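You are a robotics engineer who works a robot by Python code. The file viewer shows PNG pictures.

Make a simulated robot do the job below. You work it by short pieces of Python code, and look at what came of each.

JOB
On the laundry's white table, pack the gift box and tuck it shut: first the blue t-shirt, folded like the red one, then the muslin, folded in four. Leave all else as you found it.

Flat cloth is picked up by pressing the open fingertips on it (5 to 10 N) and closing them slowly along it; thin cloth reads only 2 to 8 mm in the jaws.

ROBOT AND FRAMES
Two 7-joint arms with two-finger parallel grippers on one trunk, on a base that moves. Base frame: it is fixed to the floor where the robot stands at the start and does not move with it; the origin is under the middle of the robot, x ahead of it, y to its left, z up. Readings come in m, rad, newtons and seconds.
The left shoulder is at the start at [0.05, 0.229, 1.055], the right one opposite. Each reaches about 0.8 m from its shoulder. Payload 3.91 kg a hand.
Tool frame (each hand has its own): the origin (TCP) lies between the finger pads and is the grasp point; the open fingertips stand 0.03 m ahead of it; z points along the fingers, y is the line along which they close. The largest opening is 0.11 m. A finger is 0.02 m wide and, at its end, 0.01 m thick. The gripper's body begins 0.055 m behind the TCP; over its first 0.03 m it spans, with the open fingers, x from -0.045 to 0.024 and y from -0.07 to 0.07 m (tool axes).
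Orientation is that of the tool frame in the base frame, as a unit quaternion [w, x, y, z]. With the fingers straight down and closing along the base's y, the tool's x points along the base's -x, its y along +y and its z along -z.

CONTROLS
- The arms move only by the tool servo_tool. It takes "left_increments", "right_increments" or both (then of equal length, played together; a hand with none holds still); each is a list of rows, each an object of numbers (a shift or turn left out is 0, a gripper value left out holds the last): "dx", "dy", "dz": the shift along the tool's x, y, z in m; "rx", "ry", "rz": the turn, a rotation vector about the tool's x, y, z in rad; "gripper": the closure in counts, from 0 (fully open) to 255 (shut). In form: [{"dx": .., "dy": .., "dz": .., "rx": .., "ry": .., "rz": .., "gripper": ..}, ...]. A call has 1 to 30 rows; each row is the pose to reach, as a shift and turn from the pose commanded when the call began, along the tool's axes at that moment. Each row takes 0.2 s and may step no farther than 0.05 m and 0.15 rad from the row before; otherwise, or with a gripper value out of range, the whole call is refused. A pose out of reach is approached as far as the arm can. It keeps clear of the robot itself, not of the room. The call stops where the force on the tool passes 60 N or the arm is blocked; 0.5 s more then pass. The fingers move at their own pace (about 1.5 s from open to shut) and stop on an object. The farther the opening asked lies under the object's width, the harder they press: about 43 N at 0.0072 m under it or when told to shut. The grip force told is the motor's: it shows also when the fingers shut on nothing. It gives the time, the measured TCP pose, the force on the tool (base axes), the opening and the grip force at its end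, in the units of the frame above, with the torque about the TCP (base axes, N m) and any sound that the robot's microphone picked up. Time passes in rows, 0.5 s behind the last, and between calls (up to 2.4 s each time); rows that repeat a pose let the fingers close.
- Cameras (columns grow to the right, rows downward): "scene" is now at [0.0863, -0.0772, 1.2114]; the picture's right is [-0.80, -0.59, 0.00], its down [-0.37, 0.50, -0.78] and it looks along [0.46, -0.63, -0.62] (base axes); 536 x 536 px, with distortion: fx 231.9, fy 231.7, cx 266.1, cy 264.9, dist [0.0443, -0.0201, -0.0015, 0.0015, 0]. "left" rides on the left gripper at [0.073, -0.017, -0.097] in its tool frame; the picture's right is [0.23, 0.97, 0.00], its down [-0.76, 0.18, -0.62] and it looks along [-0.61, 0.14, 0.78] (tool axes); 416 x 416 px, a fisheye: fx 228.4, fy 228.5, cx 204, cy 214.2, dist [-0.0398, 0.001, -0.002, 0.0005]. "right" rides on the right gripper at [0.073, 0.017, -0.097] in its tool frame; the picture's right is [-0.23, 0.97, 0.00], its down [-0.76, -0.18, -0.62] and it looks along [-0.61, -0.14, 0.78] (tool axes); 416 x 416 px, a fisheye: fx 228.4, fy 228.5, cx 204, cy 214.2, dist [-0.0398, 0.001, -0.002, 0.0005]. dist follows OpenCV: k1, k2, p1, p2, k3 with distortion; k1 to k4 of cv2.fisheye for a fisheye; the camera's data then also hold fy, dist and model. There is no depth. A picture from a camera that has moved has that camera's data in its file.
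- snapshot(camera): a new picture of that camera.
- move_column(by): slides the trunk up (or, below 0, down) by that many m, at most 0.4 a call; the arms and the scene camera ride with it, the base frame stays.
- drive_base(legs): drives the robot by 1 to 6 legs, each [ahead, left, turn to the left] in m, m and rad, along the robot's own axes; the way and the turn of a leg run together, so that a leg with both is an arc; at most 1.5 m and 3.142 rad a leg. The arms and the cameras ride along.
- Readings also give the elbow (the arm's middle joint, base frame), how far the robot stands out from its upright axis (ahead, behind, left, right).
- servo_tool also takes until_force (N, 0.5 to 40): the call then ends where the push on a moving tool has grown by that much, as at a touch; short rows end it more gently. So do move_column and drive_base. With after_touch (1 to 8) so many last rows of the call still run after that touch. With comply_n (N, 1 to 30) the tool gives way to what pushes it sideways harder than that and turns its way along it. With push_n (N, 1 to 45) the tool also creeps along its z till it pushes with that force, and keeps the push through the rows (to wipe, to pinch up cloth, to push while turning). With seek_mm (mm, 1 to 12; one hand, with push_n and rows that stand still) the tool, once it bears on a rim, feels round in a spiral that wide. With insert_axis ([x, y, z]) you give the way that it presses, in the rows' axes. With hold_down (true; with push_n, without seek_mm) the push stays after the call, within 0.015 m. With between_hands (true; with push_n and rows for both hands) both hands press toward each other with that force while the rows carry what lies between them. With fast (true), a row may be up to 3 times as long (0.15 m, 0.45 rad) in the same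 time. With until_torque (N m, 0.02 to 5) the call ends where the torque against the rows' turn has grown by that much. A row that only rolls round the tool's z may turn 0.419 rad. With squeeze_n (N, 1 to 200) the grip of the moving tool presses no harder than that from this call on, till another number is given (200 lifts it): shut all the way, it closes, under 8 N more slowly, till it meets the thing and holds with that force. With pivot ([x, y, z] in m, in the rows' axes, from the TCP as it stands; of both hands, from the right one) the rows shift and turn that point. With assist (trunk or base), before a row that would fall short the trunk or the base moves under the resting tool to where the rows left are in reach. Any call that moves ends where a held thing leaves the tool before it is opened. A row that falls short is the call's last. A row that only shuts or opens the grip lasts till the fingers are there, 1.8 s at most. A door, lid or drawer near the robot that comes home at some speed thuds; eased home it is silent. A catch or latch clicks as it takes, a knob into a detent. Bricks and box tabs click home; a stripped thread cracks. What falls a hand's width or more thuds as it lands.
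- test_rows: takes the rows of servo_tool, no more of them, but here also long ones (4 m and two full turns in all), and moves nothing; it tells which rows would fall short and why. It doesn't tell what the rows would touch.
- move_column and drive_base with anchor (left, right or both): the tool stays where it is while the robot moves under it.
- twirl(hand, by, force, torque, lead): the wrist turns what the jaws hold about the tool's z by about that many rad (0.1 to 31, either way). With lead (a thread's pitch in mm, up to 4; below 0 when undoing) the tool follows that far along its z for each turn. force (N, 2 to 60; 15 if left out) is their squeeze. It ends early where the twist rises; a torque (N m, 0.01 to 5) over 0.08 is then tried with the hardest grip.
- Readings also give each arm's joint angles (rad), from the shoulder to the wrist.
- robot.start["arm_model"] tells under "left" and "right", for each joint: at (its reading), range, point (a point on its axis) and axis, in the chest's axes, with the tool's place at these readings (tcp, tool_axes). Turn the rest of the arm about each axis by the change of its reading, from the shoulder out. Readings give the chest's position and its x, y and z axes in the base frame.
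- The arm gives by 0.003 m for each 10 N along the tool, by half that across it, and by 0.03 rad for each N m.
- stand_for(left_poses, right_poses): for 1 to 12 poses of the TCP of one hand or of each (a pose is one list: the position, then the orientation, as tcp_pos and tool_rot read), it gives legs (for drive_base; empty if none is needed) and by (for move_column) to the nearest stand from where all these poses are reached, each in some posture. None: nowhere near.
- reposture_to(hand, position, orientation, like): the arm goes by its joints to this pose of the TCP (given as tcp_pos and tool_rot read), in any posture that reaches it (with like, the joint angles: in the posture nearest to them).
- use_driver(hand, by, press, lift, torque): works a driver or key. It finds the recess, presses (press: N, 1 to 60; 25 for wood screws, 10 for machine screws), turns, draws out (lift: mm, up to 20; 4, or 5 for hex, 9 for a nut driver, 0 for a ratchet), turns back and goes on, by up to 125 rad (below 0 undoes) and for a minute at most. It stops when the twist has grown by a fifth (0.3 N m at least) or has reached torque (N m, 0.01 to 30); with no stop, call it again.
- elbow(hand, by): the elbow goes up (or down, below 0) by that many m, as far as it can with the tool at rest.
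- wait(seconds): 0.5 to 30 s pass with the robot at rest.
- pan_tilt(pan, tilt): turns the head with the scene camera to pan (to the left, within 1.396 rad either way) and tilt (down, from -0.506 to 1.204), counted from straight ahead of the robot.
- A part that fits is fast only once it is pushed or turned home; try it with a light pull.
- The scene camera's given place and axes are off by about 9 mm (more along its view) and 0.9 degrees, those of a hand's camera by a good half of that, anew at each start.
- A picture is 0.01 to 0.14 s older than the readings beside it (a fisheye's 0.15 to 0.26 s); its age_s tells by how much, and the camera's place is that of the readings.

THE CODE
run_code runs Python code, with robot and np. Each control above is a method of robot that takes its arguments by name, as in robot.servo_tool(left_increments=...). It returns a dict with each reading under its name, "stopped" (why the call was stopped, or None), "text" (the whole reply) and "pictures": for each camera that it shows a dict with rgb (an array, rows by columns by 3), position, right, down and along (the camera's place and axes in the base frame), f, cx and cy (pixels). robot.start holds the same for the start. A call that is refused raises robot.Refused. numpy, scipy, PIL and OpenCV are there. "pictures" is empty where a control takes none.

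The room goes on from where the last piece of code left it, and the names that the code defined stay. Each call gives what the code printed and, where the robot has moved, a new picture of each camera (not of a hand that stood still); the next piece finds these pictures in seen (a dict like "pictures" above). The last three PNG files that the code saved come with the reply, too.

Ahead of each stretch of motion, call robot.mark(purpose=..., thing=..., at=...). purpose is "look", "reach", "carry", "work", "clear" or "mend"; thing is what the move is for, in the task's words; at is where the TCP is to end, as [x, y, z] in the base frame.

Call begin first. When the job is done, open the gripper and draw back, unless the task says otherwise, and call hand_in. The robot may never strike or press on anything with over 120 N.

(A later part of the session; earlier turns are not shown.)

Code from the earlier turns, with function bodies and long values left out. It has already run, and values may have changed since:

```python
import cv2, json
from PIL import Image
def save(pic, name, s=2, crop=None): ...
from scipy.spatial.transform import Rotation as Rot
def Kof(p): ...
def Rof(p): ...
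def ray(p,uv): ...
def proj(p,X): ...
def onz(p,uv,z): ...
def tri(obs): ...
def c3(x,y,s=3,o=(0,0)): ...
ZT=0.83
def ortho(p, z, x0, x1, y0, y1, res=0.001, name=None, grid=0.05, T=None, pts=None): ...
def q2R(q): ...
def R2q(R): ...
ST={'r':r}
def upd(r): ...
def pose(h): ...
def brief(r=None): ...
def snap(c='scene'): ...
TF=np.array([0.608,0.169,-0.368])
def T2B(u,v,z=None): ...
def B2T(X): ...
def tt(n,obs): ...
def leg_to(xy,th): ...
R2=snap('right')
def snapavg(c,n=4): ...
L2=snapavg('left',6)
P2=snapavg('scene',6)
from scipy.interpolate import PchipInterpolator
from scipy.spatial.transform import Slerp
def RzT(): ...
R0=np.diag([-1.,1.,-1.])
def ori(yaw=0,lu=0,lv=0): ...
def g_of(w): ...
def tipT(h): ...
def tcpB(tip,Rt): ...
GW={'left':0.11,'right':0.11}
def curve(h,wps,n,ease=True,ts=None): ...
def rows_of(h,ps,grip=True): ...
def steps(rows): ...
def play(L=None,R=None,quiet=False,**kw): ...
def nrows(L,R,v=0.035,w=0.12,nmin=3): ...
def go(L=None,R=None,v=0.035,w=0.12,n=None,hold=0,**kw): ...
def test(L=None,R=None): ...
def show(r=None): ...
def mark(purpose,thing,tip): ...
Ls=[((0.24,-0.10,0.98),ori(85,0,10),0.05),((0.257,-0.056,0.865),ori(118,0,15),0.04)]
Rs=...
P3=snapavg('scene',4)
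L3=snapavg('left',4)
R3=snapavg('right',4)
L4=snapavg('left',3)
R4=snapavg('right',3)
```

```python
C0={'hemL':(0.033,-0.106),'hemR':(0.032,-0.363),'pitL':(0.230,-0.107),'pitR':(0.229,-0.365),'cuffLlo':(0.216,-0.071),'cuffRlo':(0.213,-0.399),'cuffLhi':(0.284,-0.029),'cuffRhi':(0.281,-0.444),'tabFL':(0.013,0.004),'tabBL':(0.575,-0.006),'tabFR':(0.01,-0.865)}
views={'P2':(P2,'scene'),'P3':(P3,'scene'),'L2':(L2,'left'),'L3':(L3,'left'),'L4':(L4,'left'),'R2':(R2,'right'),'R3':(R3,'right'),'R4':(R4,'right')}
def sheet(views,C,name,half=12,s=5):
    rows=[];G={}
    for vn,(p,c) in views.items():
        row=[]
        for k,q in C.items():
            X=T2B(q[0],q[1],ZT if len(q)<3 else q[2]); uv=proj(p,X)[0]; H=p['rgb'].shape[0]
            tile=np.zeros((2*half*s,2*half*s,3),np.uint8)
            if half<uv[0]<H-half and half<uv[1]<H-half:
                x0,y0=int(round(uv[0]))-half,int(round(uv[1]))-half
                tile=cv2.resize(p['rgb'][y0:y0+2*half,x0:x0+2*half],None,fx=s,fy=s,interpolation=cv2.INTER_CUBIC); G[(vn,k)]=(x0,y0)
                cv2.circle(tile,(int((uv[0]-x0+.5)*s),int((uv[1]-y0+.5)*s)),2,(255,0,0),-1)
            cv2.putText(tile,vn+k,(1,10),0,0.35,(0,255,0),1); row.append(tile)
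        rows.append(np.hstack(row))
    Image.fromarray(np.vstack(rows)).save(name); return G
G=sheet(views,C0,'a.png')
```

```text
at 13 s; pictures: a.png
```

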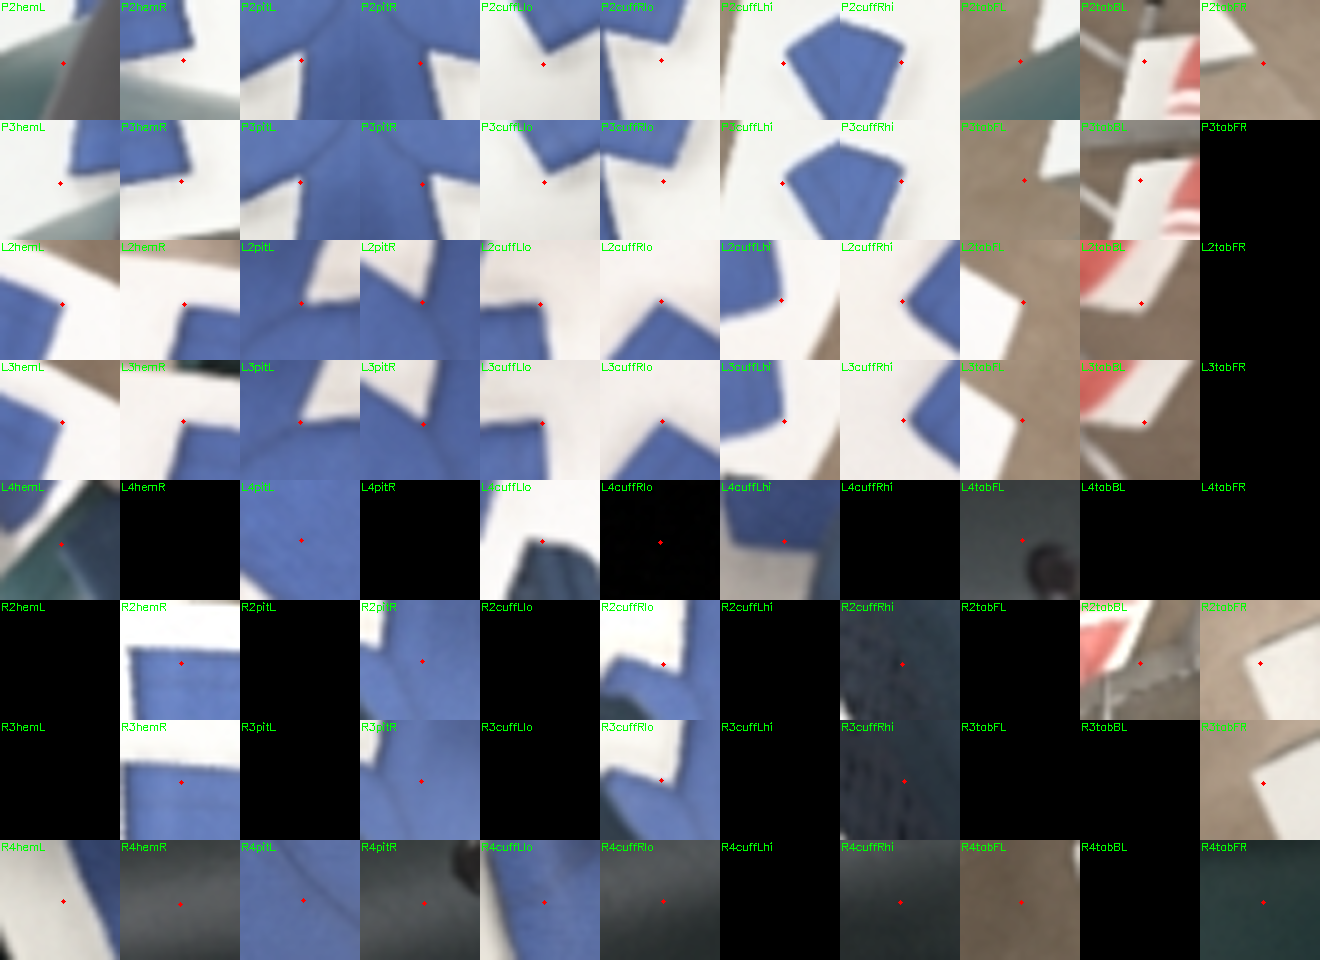

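```python
from scipy.optimize import least_squares
def fs(vn,k,x,y,tile=None):
    x0,y0=G[(vn,tile or k)]; return (vn,k,(x0+((x%120)+.5)/5-.5,y0+((y%120)+.5)/5-.5))
obs=[]
for vn,d in {'P2':dict(hemR=(194,47),pitL=(305,50),pitR=(427,50),cuffLlo=(548,54),cuffRlo=(672,43),cuffLhi=(783,51),cuffRhi=(907,46),tabFL=(1031,53),tabBL=(1134,40),tabFR=(1257,52)),
 'P3':dict(hemL=(69,176),hemR=(192,174),pitL=(304,174),pitR=(428,175),cuffLlo=(548,174),cuffRlo=(675,168),cuffLhi=(783,176),cuffRhi=(907,166),tabFL=(1039,180),tabBL=(1131,165)),
 'L2':dict(hemL=(63,305),hemR=(184,305),pitL=(303,304),pitR=(424,303),cuffLlo=(543,303),cuffRlo=(661,300),cuffLhi=(783,303),cuffRhi=(905,302),tabFL=(1024,303),tabBL=(1145,312)),
 'L3':dict(hemL=(63,424),hemR=(184,423),pitL=(302,423),pitR=(424,424),cuffLlo=(544,421),cuffRlo=(664,420),cuffLhi=(784,421),cuffRhi=(907,420),tabFL=(1018,421),tabBL=(1146,430)),
 'R2':dict(hemR=(129,647),pitR=(381,648),cuffRlo=(617,653),tabFR=(1243,660)),
 'R3':dict(hemR=(122,762),cuffRlo=(608,767),tabFR=(1251,774))}.items():
    for k,xy in d.items(): obs.append(fs(vn,k,*xy))
for k,xy in dict(cuffLhi=(273,351),cuffLlo=(464,365),pitL=(487,287),hemL=(681,488)).items(): obs.append(('L4',k,c3(*xy,2)))
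for k,xy in dict(hemL=(319,274),pitL=(747,217),cuffLlo=(729,148),tabFL=(183,48)).items(): obs.append(('R4',k,c3(*xy,2)))
def corr(p,e):
    q=dict(p); R=Rof(p); R2_=R@Rot.from_rotvec(e[:3]).as_matrix()
    q['right'],q['down'],q['along']=R2_[:,0],R2_[:,1],R2_[:,2]; q['position']=p['position']+R@e[3:6]; return q
keys=list(C0); cams=['scene','left','right']; vns=list(views)
def unpack(x):
    E={c:x[6*i:6*i+6] for i,c in enumerate(cams)}; z=x[18]; Q=x[19:19+2*len(keys)].reshape(-1,2); D=x[19+2*len(keys):].reshape(-1,6); return E,z,Q,D
def res(x):
    E,z,Q,D=unpack(x); out=[]
    V={vn:corr(corr(p,E[c]),D[vns.index(vn)]) for vn,(p,c) in views.items()}
    for vn,k,uv in obs:
        q=Q[keys.index(k)]; out+=list((proj(V[vn],T2B(q[0],q[1],z+(0 if k.startswith('tab') else 0.002)))[0]-uv)/0.5)
    for c in cams:
        s=1 if c=='scene' else 0.55; out+=list(E[c][:3]/(0.01*s))+list(E[c][3:]/(0.006*s))
    for i,vn in enumerate(vns):
        s=0.2 if vn[0]=='P' else 1; out+=list(D[i,:3]/(0.004*s))+list(D[i,3:]/(0.002*s))
    return np.array(out)
x0=np.r_[np.zeros(18),0.82,np.array([C0[k] for k in keys]).ravel(),np.zeros(6*len(vns))]
sol=least_squares(res,x0); E,z,Q,D=unpack(sol.x)
print('z',z,'cost',sol.cost,len(obs)); print(E); print(dict(zip(keys,Q.round(4).tolist()))); print(D)
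print(np.abs(sol.fun[:2*len(obs)]).max()*0.5)
```

```text
z 0.8050307291988514 cost 22.10394177308551 55
{'scene': array([-0.0129,  0.0001,  0.0037, -0.    ,  0.004 , -0.0014]), 'left': array([-0.001 , -0.0039, -0.0032, -0.0013, -0.0027, -0.    ]), 'right': array([ 0.0032,  0.0043,  0.0019, -0.0011,  0.001 , -0.0011])}
{'hemL': [0.03, -0.1013], 'hemR': [0.0296, -0.37], 'pitL': [0.2368, -0.0999], 'pitR': [0.236, -0.3715], 'cuffLlo': [0.2206, -0.0643], 'cuffRlo': [0.2194, -0.4085], 'cuffLhi': [0.2939, -0.0188], 'cuffRhi': [0.2914, -0.4539], 'tabFL': [0.0101, 0.0141], 'tabBL': [0.6085, 0.0125], 'tabFR': [0.0073, -0.8841]}
[[-0.0001 -0.     -0.0001 -0.      0.     -0.    ]
 [ 0.      0.      0.0001  0.      0.      0.    ]
 [-0.002  -0.0001 -0.0015  0.0001  0.0007 -0.0006]
 [-0.0009  0.0006 -0.0017 -0.0004  0.0003  0.0005]
 [ 0.0024 -0.0026  0.0015 -0.0001 -0.002   0.0001]
 [-0.0004  0.0002  0.0036  0.0005  0.0002 -0.0002]
 [ 0.0002  0.0008  0.001   0.0007  0.     -0.0003]
 [ 0.0018  0.0013 -0.0035 -0.0017  0.0001  0.0001]]
0.7516976685126338
at 13 s; pictures: none, as the robot has not moved
```

```python
ZT=0.805; CE={c:E[c].copy() for c in cams}
def cam(c,n=3): return corr(snapavg(c,n),CE[c])
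L3c=corr(L3,CE['left']);P3c=corr(P3,CE['scene']);R3c=corr(R3,CE['right']);L2c=corr(L2,CE['left']);P2c=corr(P2,CE['scene']);R2c=corr(R2,CE['right'])
ortho(L3c,ZT+0.018,0.35,0.64,-0.5,0.02,0.0004,'a.png',0.05,TF)
save(R3c,'b.png',5,(70,90,320,290)); save(P3c,'c.png',5,(330,150,536,380))
```

```text
at 13 s; pictures: a.png, b.png, c.png
```

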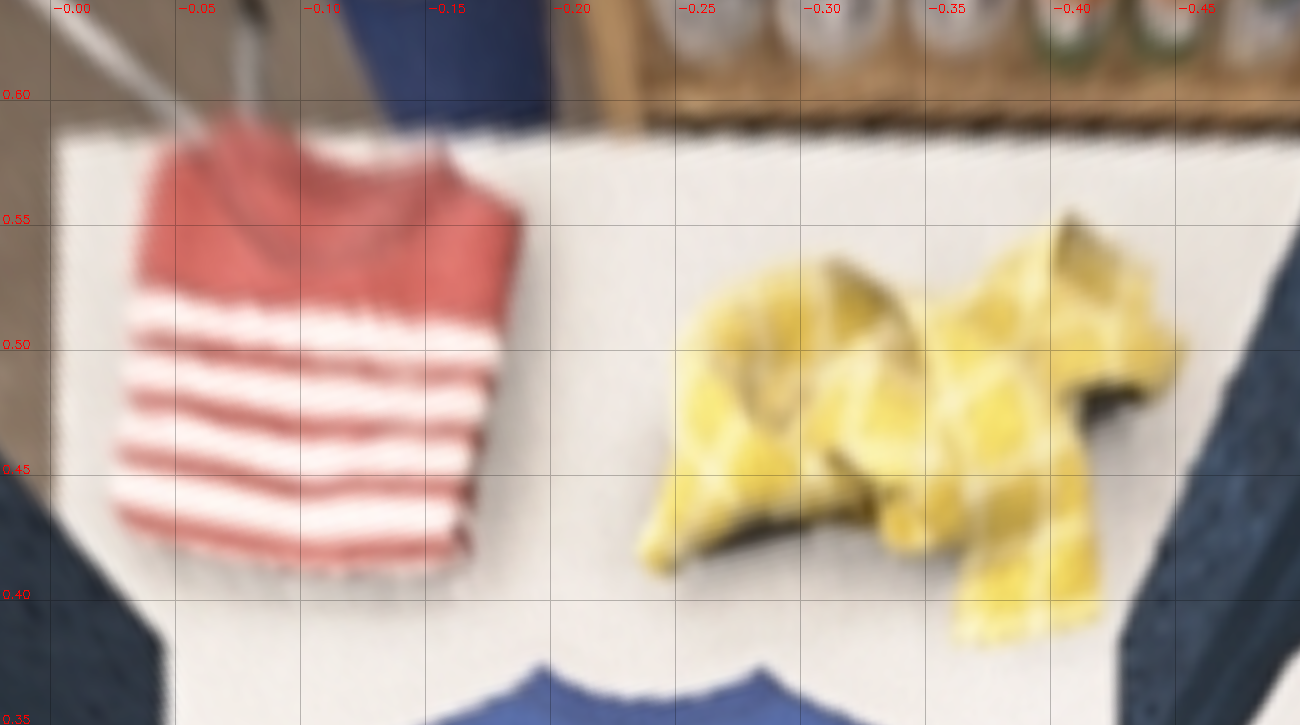

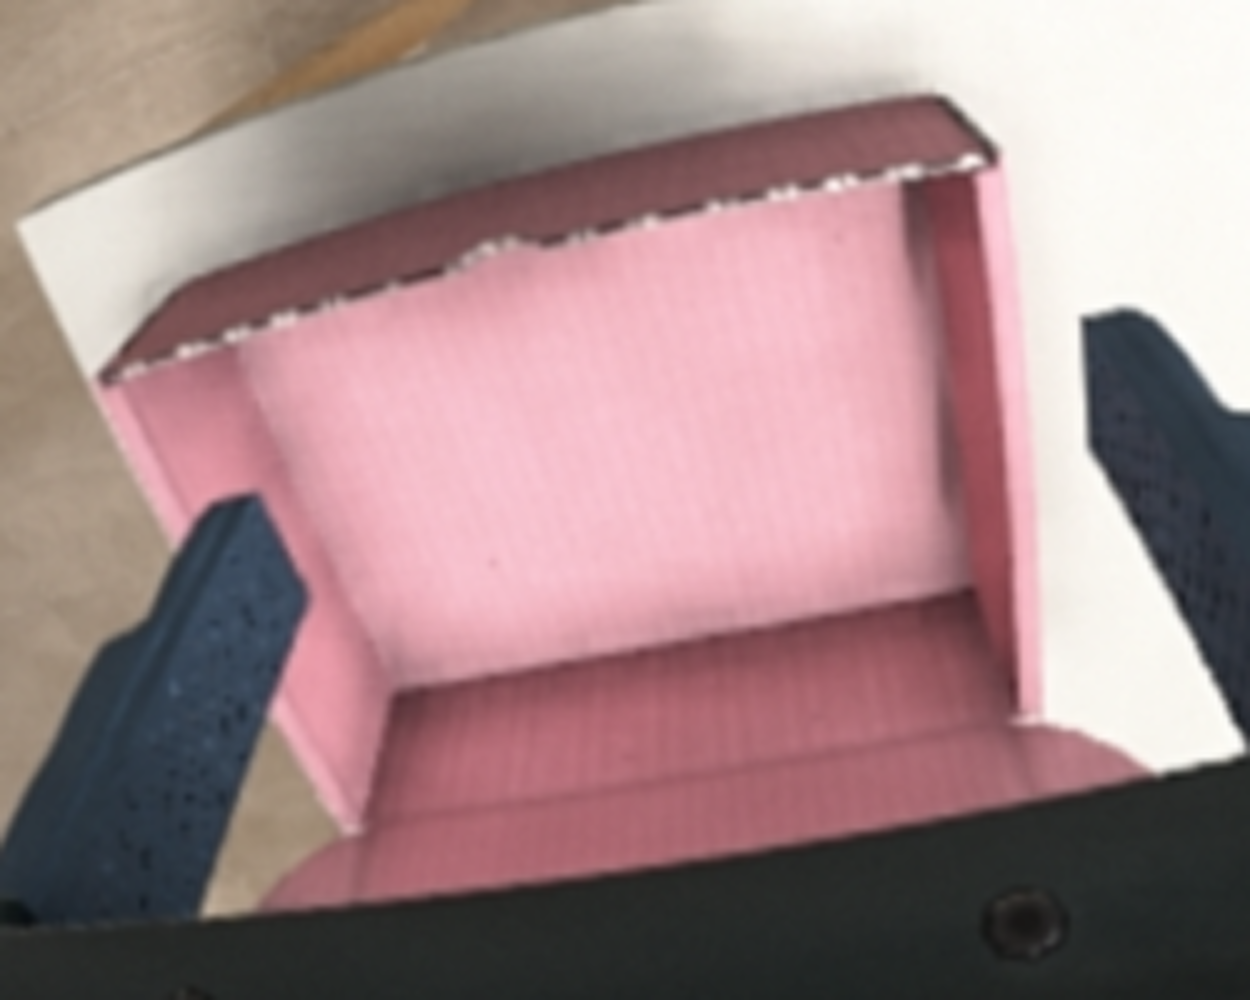

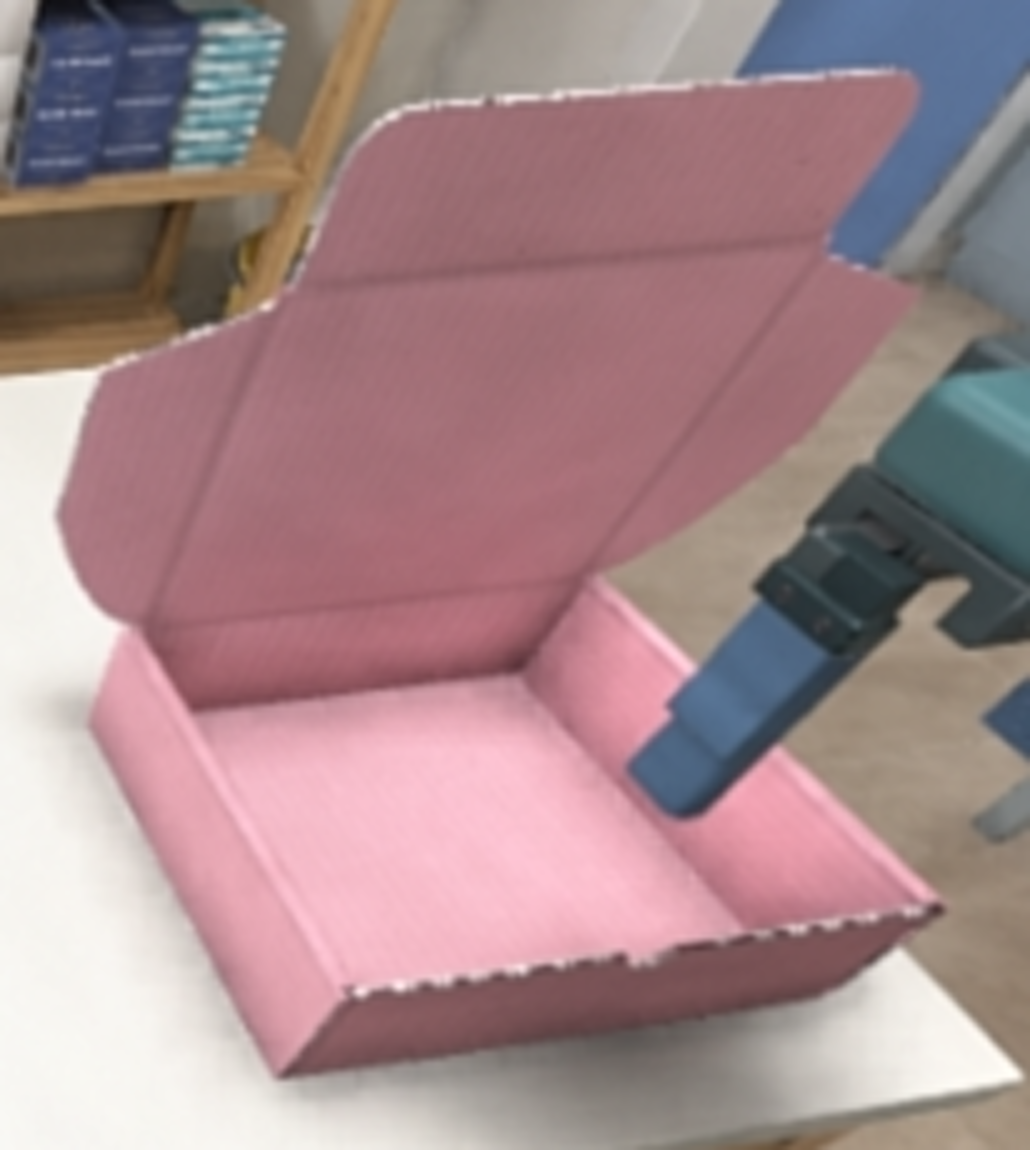

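```python
def ori2(yaw,tilt=0):
    "tilt about the closing axis; + leans the wrist to the camera's side"
    return ori(yaw)@Rot.from_rotvec([0,-np.radians(tilt),0]).as_matrix()
print(ori2(90,20)[:,2],ori2(90,0)[:,0])
mark("reach","the blue t-shirt's left sleeve and hem",(0.265,-0.055,ZT))
r=go([((0.2655,-0.055,0.83),ori2(121,0),0.04),((0.2655,-0.055,ZT+0.007),ori2(121,0))],[((0.063,-0.114,0.83),ori2(-90,0),0.036),((0.063,-0.114,ZT+0.007),ori2(-90,0))],0.02,0.1)
r=upd(robot.servo_tool(left_increments=[{},{}],right_increments=[{},{}],push_n=7)); show()
save(cam('left',2),'a.png',2);save(cam('right',2),'b.png',2)
```

```text
[ 0.      0.342  -0.9397] [-0. -1.  0.]
t 14.1 stopped None chest z 1.1851
  left tip [ 0.2664 -0.0557  0.8122] z [ 0.   -0.01 -1.  ] F(T) [0.3 0.  0.1] w 0.0397 gf 0.1 elb [0.08 0.12 1.19] q [ 1.65  0.53 -2.2   1.44 -1.41  0.98 -0.19]
  right tip [ 0.0633 -0.1148  0.8123] z [ 0.    0.01 -1.  ] F(T) [-0.1 -0.1  0.1] w 0.0359 gf 0.0 elb [ 0.09 -0.41  1.08] q [ 1.25 -0.16 -1.77  1.52 -1.89  1.41  0.17]
  >> left joints allow a turn about the tool's z of: [2.793, -3.316]
  >> right joints allow a turn about the tool's z of: [3.316, -3.142]
t 15.0 stopped None chest z 1.1851
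  left tip [ 0.2656 -0.0557  0.807 ] z [ 0.   -0.01 -1.  ] F(T) [0.1 0.1 0.1] w 0.0397 gf 0.1 elb [0.08 0.12 1.19] q [ 1.64  0.53 -2.21  1.44 -1.41  0.98 -0.18]
  right tip [ 0.0634 -0.1144  0.8075] z [ 0.01  0.   -1.  ] F(T) [-0.2 -0.2  2. ] w 0.0359 gf 0.4 elb [ 0.09 -0.41  1.08] q [ 1.24 -0.17 -1.78  1.51 -1.9   1.4   0.17]
  >> left joints allow a turn about the tool's z of: [2.793, -3.316]
  >> right joints allow a turn about the tool's z of: [3.316, -3.142]
at 15 s; pictures: scene, right, left, a.png, b.png
```

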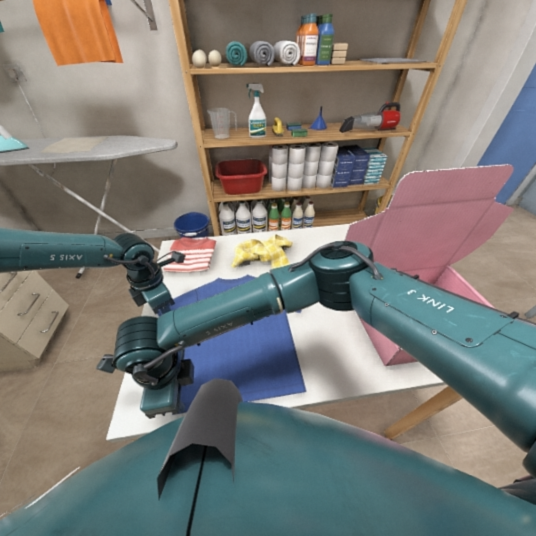

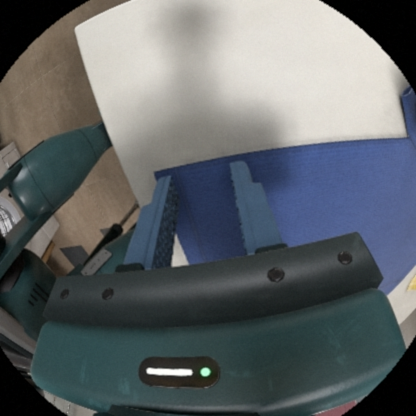

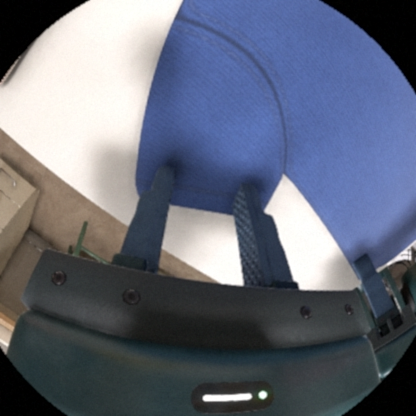

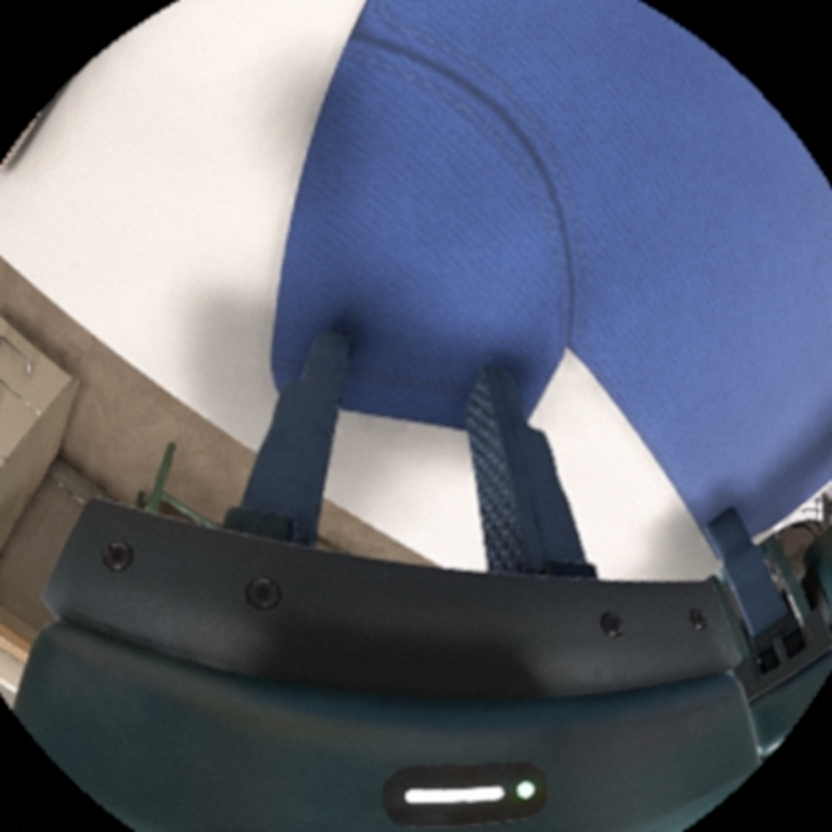

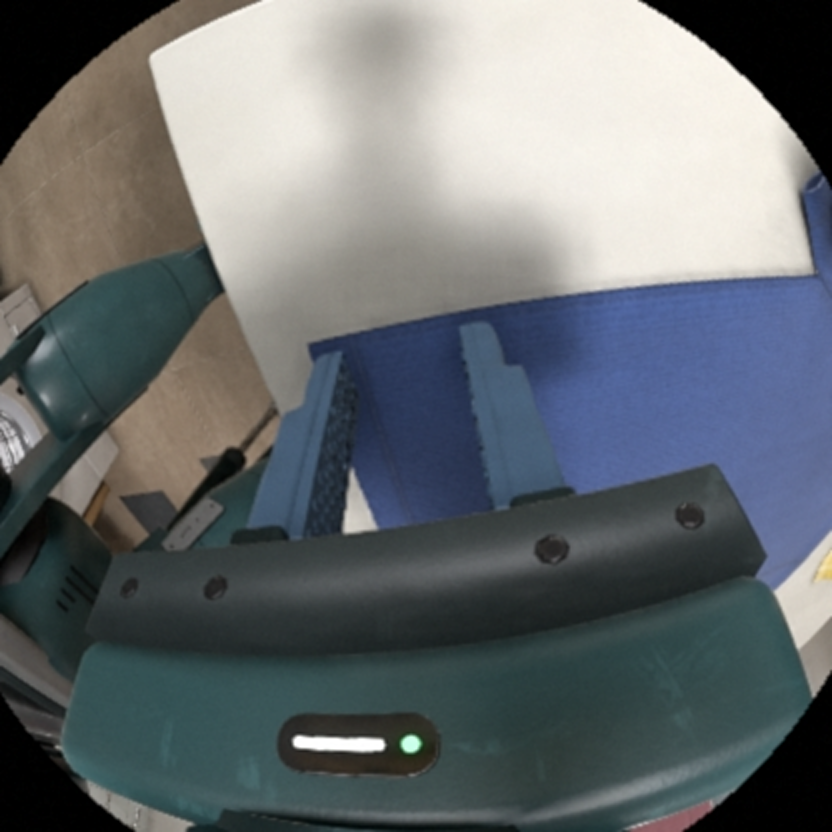

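```python
mark("work","the blue t-shirt's left side",(0.265,-0.055,ZT))
def press(hs,n=5,f=7):
    return upd(robot.servo_tool(**{h+'_increments':[{}]*n for h in hs},push_n=f))
def close_rows(w0,n): return [{'gripper':round(g_of(w),1)} for w in np.linspace(w0,0,n+1)[1:]]
r=press(('left','right'),4); show()
fl,fr=r['left_force'][2],r['right_force'][2]
if min(fl,fr)>4.5:
    r=upd(robot.servo_tool(left_increments=close_rows(0.04,8)+[{}]*2,right_increments=close_rows(0.036,8)+[{}]*2,push_n=7)); GW['left']=GW['right']=0.0; show()
save(cam('left',2),'a.png',2);save(cam('right',2),'b.png',2)
```

```text
t 15.9 stopped None chest z 1.1852
  left tip [ 0.2663 -0.0559  0.8023] z [ 0.01 -0.   -1.  ] F(T) [-1.4  0.9  8.3] w 0.0397 gf 0.1 elb [0.09 0.12 1.19] q [ 1.62  0.52 -2.21  1.42 -1.42  0.97 -0.19]
  right tip [ 0.0633 -0.1143  0.807 ] z [ 0.01  0.   -1.  ] F(T) [ 0.5 -0.9  7.2] w 0.0359 gf 0.1 elb [ 0.09 -0.41  1.08] q [ 1.24 -0.17 -1.78  1.5  -1.9   1.4   0.16]
  >> left joints allow a turn about the tool's z of: [2.793, -3.316]
  >> right joints allow a turn about the tool's z of: [3.316, -3.142]
t 24.5 stopped None chest z 1.1849
  left tip [ 0.2663 -0.0564  0.8024] z [ 0.01 -0.   -1.  ] F(T) [-0.3 -0.6  7.6] w 0.0051 gf 5.4 elb [0.09 0.12 1.19] q [ 1.62  0.52 -2.21  1.43 -1.42  0.97 -0.18]
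  right tip [ 0.0637 -0.1139  0.807 ] z [ 0.  0. -1.] F(T) [1.2 1.  6.3] w 0.0047 gf 11.4 elb [ 0.09 -0.41  1.08] q [ 1.24 -0.17 -1.78  1.5  -1.9   1.4   0.16]
  >> left joints allow a turn about the tool's z of: [2.793, -3.316]
  >> right joints allow a turn about the tool's z of: [3.316, -3.142]
at 24 s; pictures: scene, right, left, a.png, b.png
```

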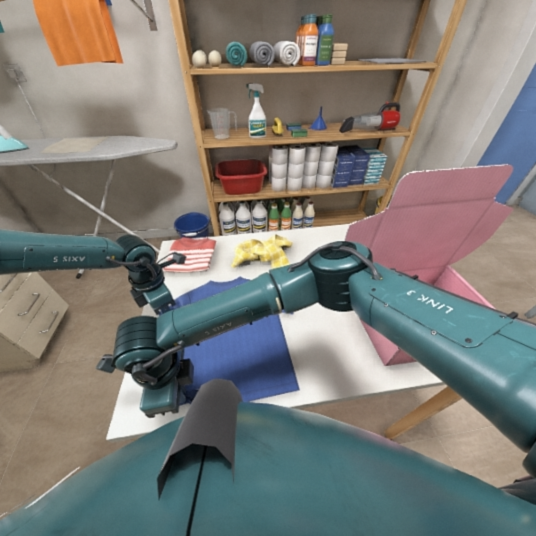

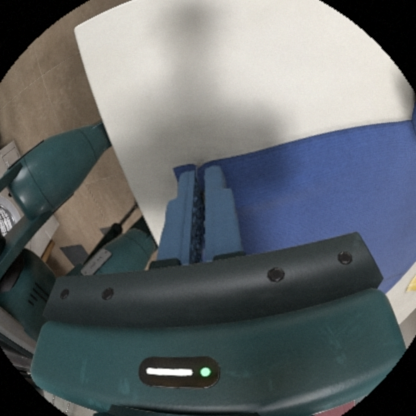

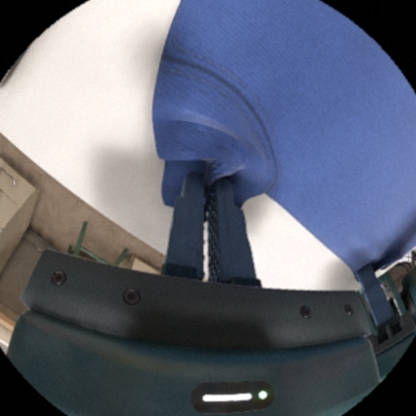

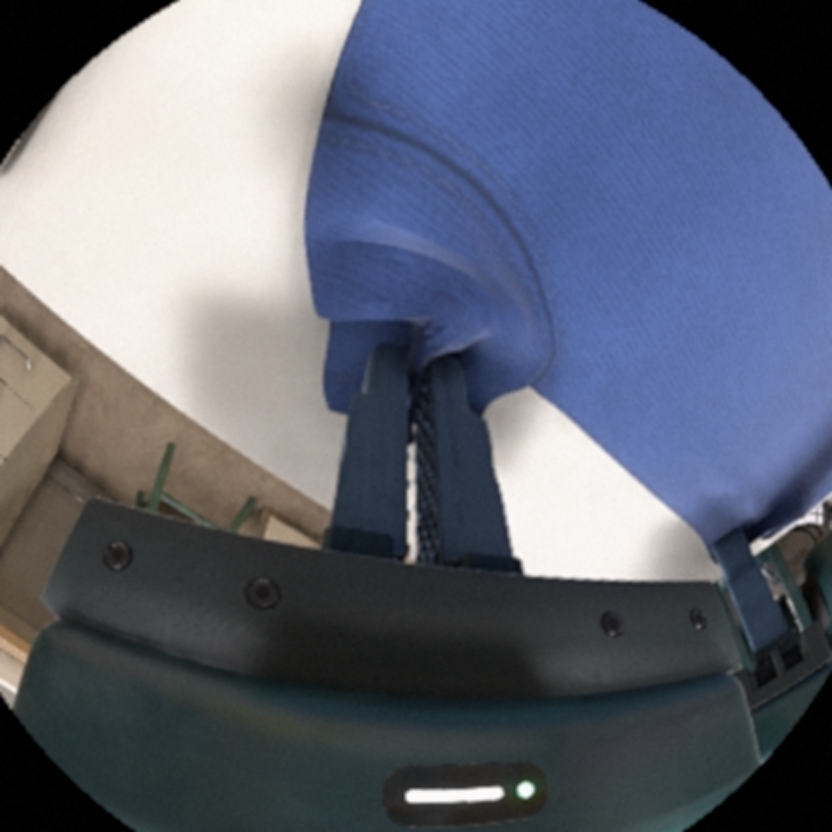

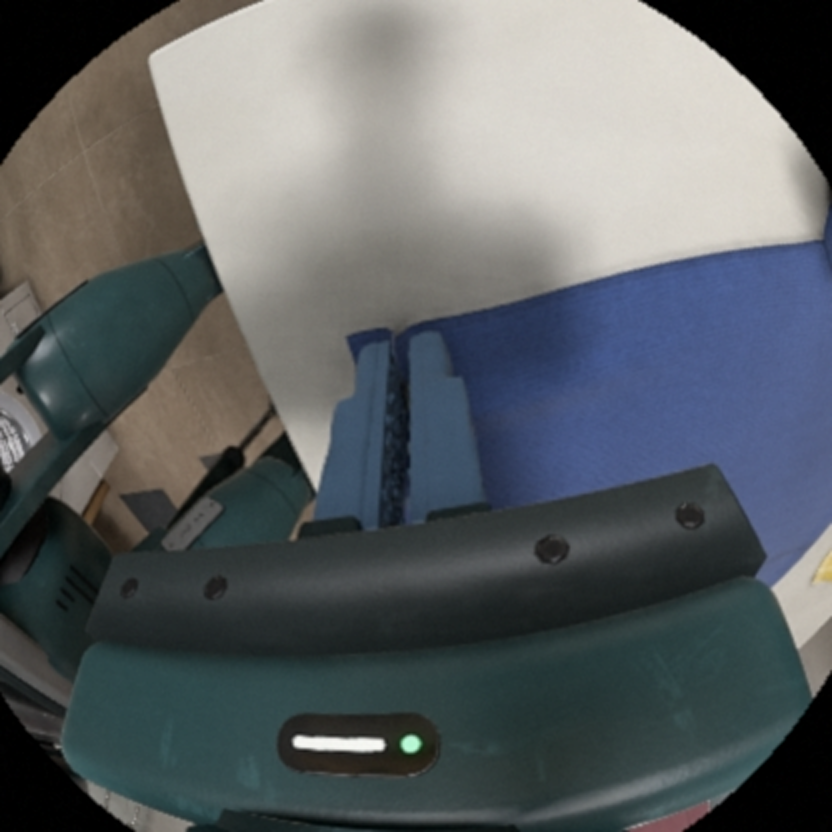

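```python
Pc=cam('scene');Lc=cam('left',2);Rc=cam('right',2)
def tops(ps,name,z=None,box=(-0.03,0.45,-0.52,0.04),res=0.0008,pts=None):
    ims=[]
    for p in ps:
        ortho(p,ZT+0.002 if z is None else z,*box,res,'/tmp/_o.png',0.05,TF,pts); ims.append(np.array(Image.open('/tmp/_o.png')))
    Image.fromarray(np.hstack(ims)).save(name)
pts=[Q[i] for i in range(8)]
tops([Pc],'a.png',pts=pts,res=0.0006); tops([Lc,Rc],'b.png',pts=pts)
```

```text
at 24 s; pictures: a.png, _o.png, b.png
```

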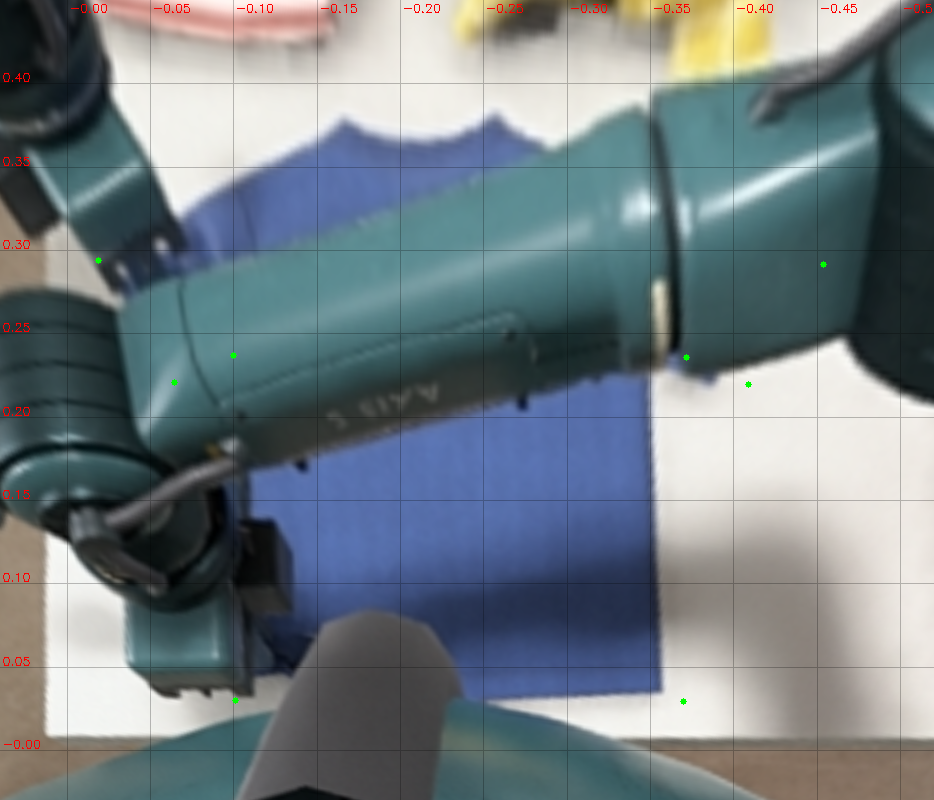

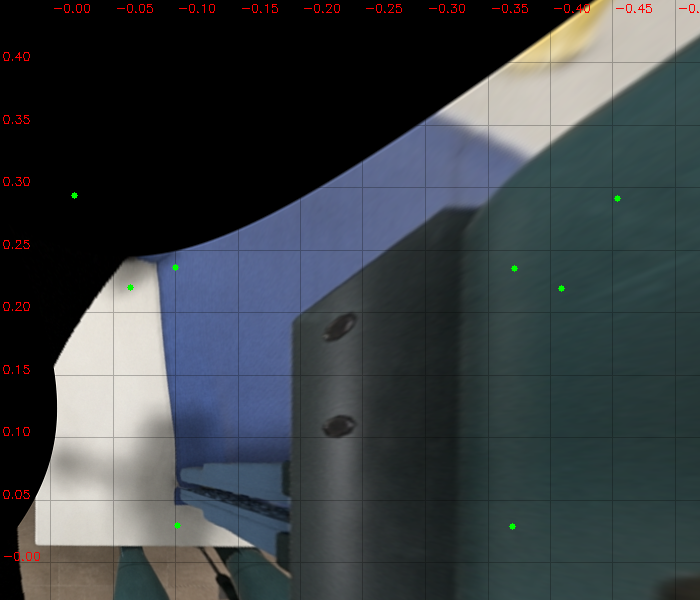

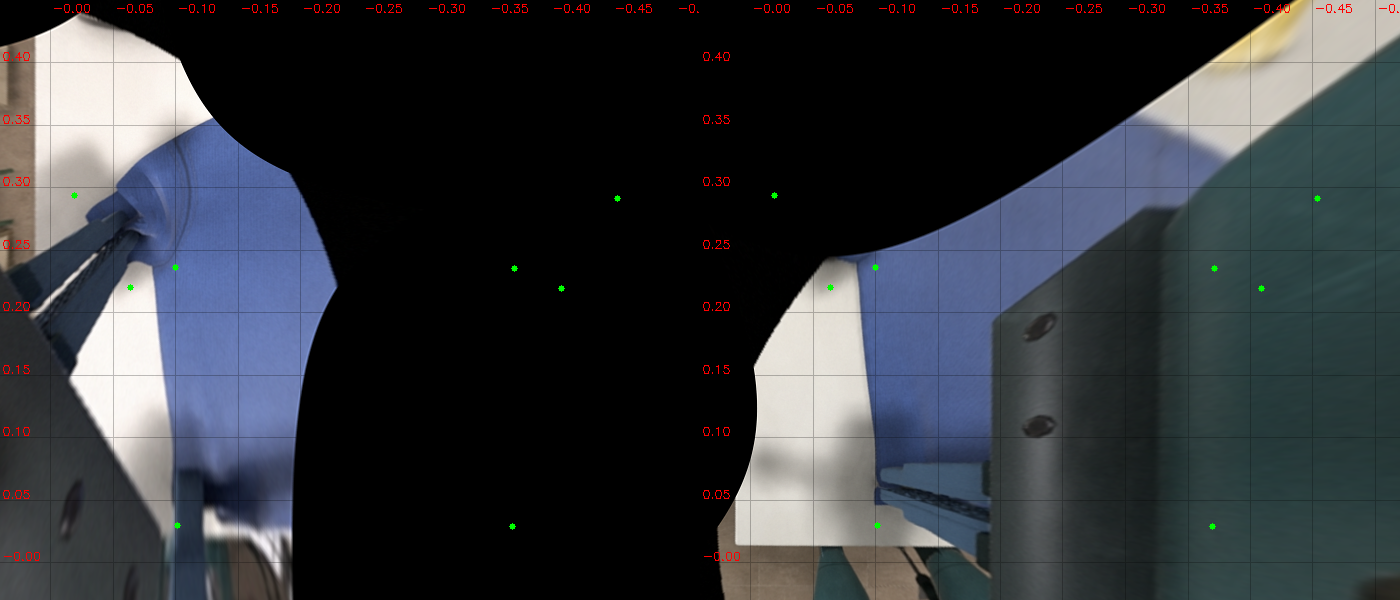

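```python
def ortho(p,z,x0,x1,y0,y1,res=0.001,name=None,grid=0.05,T=None,pts=None):
    T=TF if T is None else T
    xs=np.arange(x1,x0,-res); ys=np.arange(y1,y0,-res); Y,X=np.meshgrid(ys,xs)
    c,s=np.cos(T[2]),np.sin(T[2]); X,Y=T[0]+c*X-s*Y,T[1]+s*X+c*Y
    uv=proj(p,np.c_[X.ravel(),Y.ravel(),np.full(X.size,z)]).astype(np.float32).reshape(X.shape+(2,))
    im=cv2.remap(p['rgb'],uv[...,0],uv[...,1],cv2.INTER_CUBIC)
    if grid:
        ov=im.copy(); gxs=np.arange(np.ceil(x0/grid)*grid,x1,grid); gys=np.arange(np.ceil(y0/grid)*grid,y1,grid)
        for gx in gxs: r=int(round((x1-gx)/res)); cv2.line(ov,(0,r),(im.shape[1],r),(0,0,0),1)
        for gy in gys: c=int(round((y1-gy)/res)); cv2.line(ov,(c,0),(c,im.shape[0]),(0,0,0),1)
        im=cv2.addWeighted(ov,0.25,im,0.75,0)
        for gx in gxs: r=int(round((x1-gx)/res)); cv2.putText(im,'%.2f'%gx,(2,r-2),0,0.4,(255,0,0),1)
        for gy in gys: c=int(round((y1-gy)/res)); cv2.putText(im,'%.2f'%gy,(c+2,12),0,0.4,(255,0,0),1)
    if pts is not None:
        for q in pts: cv2.circle(im,(int(round((y1-q[1])/res)),int(round((x1-q[0])/res))),3,(0,255,0),-1)
    if name: Image.fromarray(im).save(name)
    return im
def tops(ps,name,z=None,box=(-0.03,0.45,-0.52,0.04),res=0.0008,pts=None):
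    Image.fromarray(np.hstack([ortho(p,ZT+0.002 if z is None else z,*box,res,None,0.05,TF,pts) for p in ps])).save(name)
def arc(h,end,H,yaws,tilts,n,w=0.0,skew=0.0):
    t0,_=tipT(h); end=np.array(end,float); out=[]
    for s in np.arange(1,n+1)/n:
        s=0.6*s+0.4*(0.5-0.5*np.cos(np.pi*s)); a=np.pi*s
        f=0.5*(0.5-0.5*np.cos(a))+0.5*s
        p=t0+(end-t0)*f; p[2]+=H*np.sin(a)**0.9 if s<1 else 0
        out.append((p,ori2(yaws[0]+(yaws[1]-yaws[0])*s,tilts[0]+(tilts[1]-tilts[0])*s),w))
    return out
AL=arc('left',(0.271,-0.234,ZT+0.014),0.068,(121,68),(0,30),18)
AR=arc('right',(0.066,-0.186,ZT+0.017),0.028,(-90,-90),(0,-55),18)
t=test(AL,AR)
if 'every row' in t['text']:
    mark("work","fold the blue t-shirt's left side in",AL[-1][0]); play(AL,AR)
Pc=cam('scene');Lc=cam('left',2);Rc=cam('right',2)
save(Lc,'a.png',2);save(Rc,'b.png',2);save(Pc,'c.png',4,(120,220,360,440))
```

```text
every row is in reach
t 28.5 stopped None chest z 1.1852
  left tip [ 0.2697 -0.2333  0.8155] z [ 0.18  0.46 -0.87] F(T) [-1.6  0.7  0.9] w 0.0032 gf 42.6 elb [ 0.11 -0.1   1.15] q [ 1.48 -0.2  -2.14  0.99 -1.69  1.46 -0.69]
  right tip [ 0.0663 -0.186   0.8192] z [ 0.    0.82 -0.57] F(T) [ 1.3 -0.3  1.3] w 0.0046 gf 10.6 elb [ 0.02 -0.65  1.04] q [ 1.    0.64 -1.78  1.97 -2.    0.33 -0.27]
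  >> left joints allow a turn about the tool's z of: [2.269, -3.665]
  >> right joints allow a turn about the tool's z of: [4.014, -3.665]
at 29 s; pictures: scene, right, left, a.png, b.png, c.png
```

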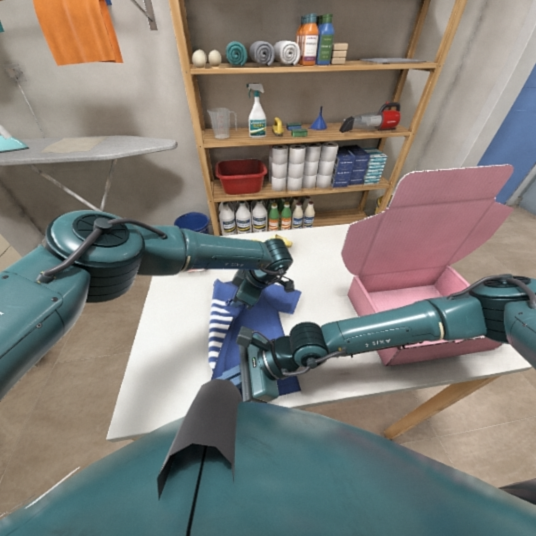

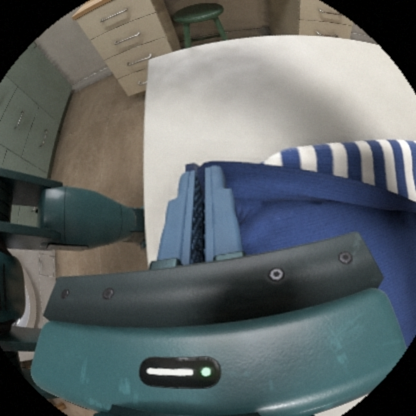

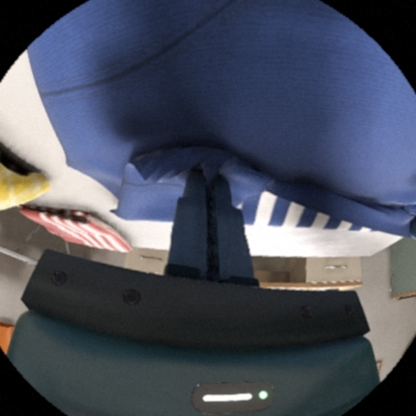

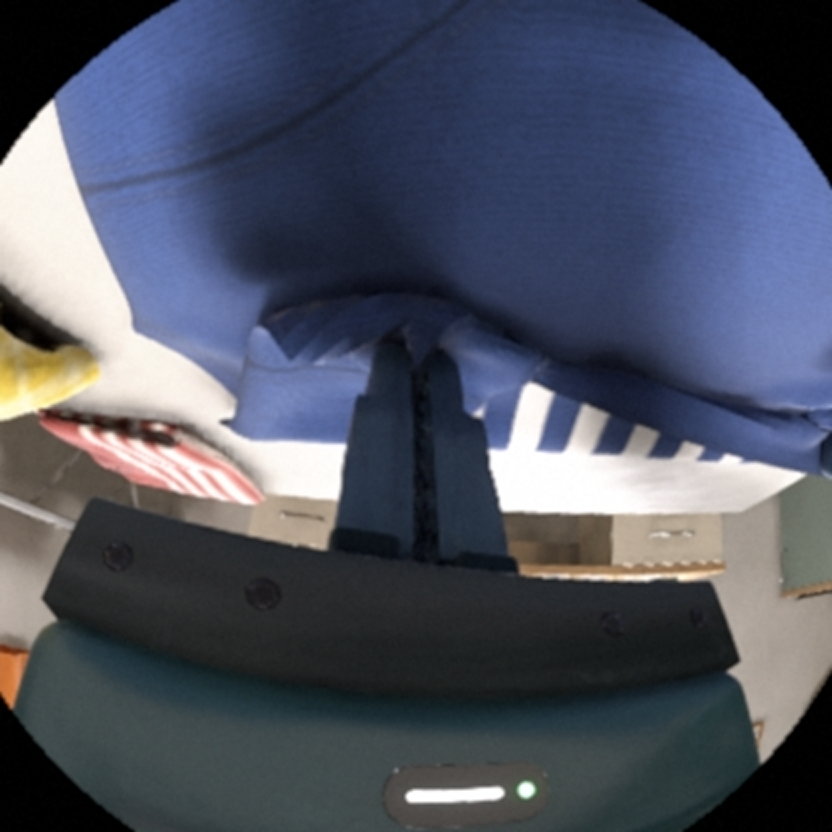

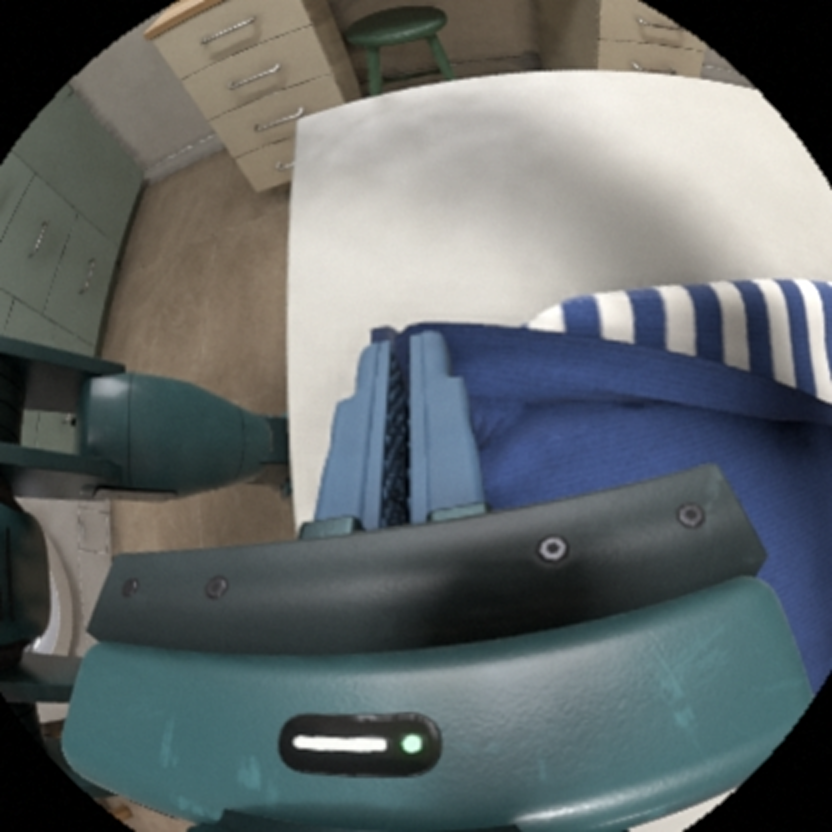

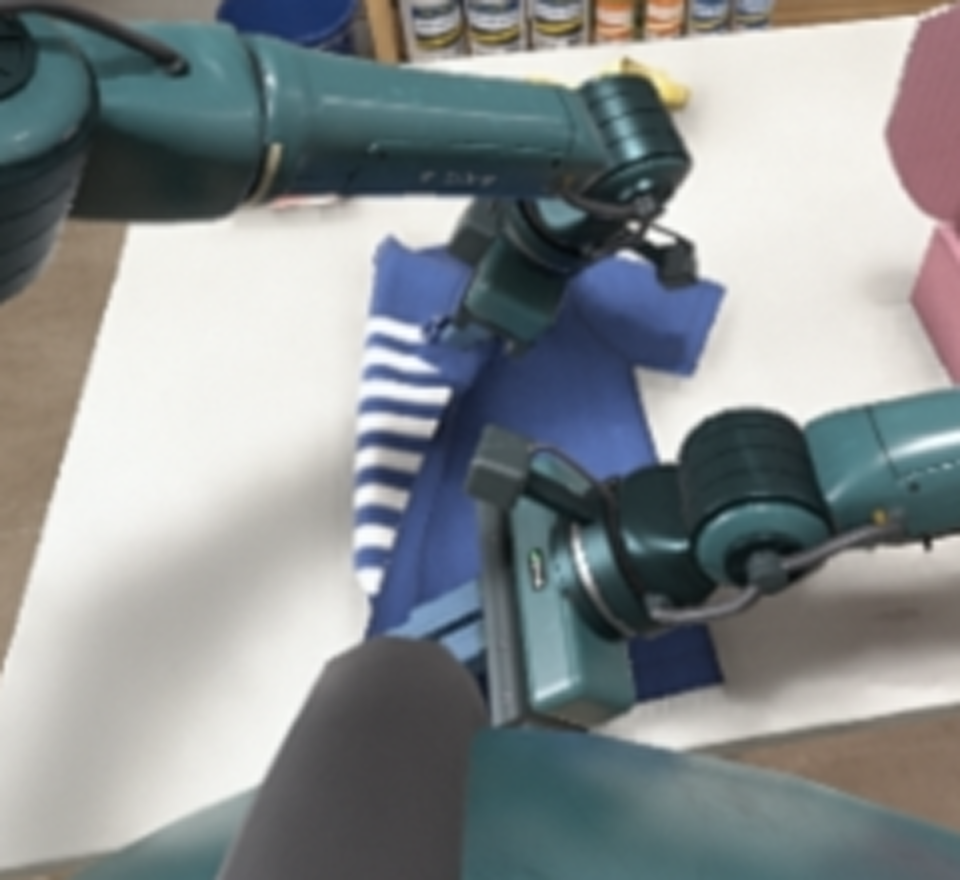

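```python
tops([Pc,Rc],'a.png',z=ZT+0.008,pts=[tipT('left')[0],tipT('right')[0]],res=0.0007,box=(-0.03,0.45,-0.48,0.0))
save(Rc,'b.png',5,(160,110,416,250))
```

```text
at 29 s; pictures: a.png, b.png
```

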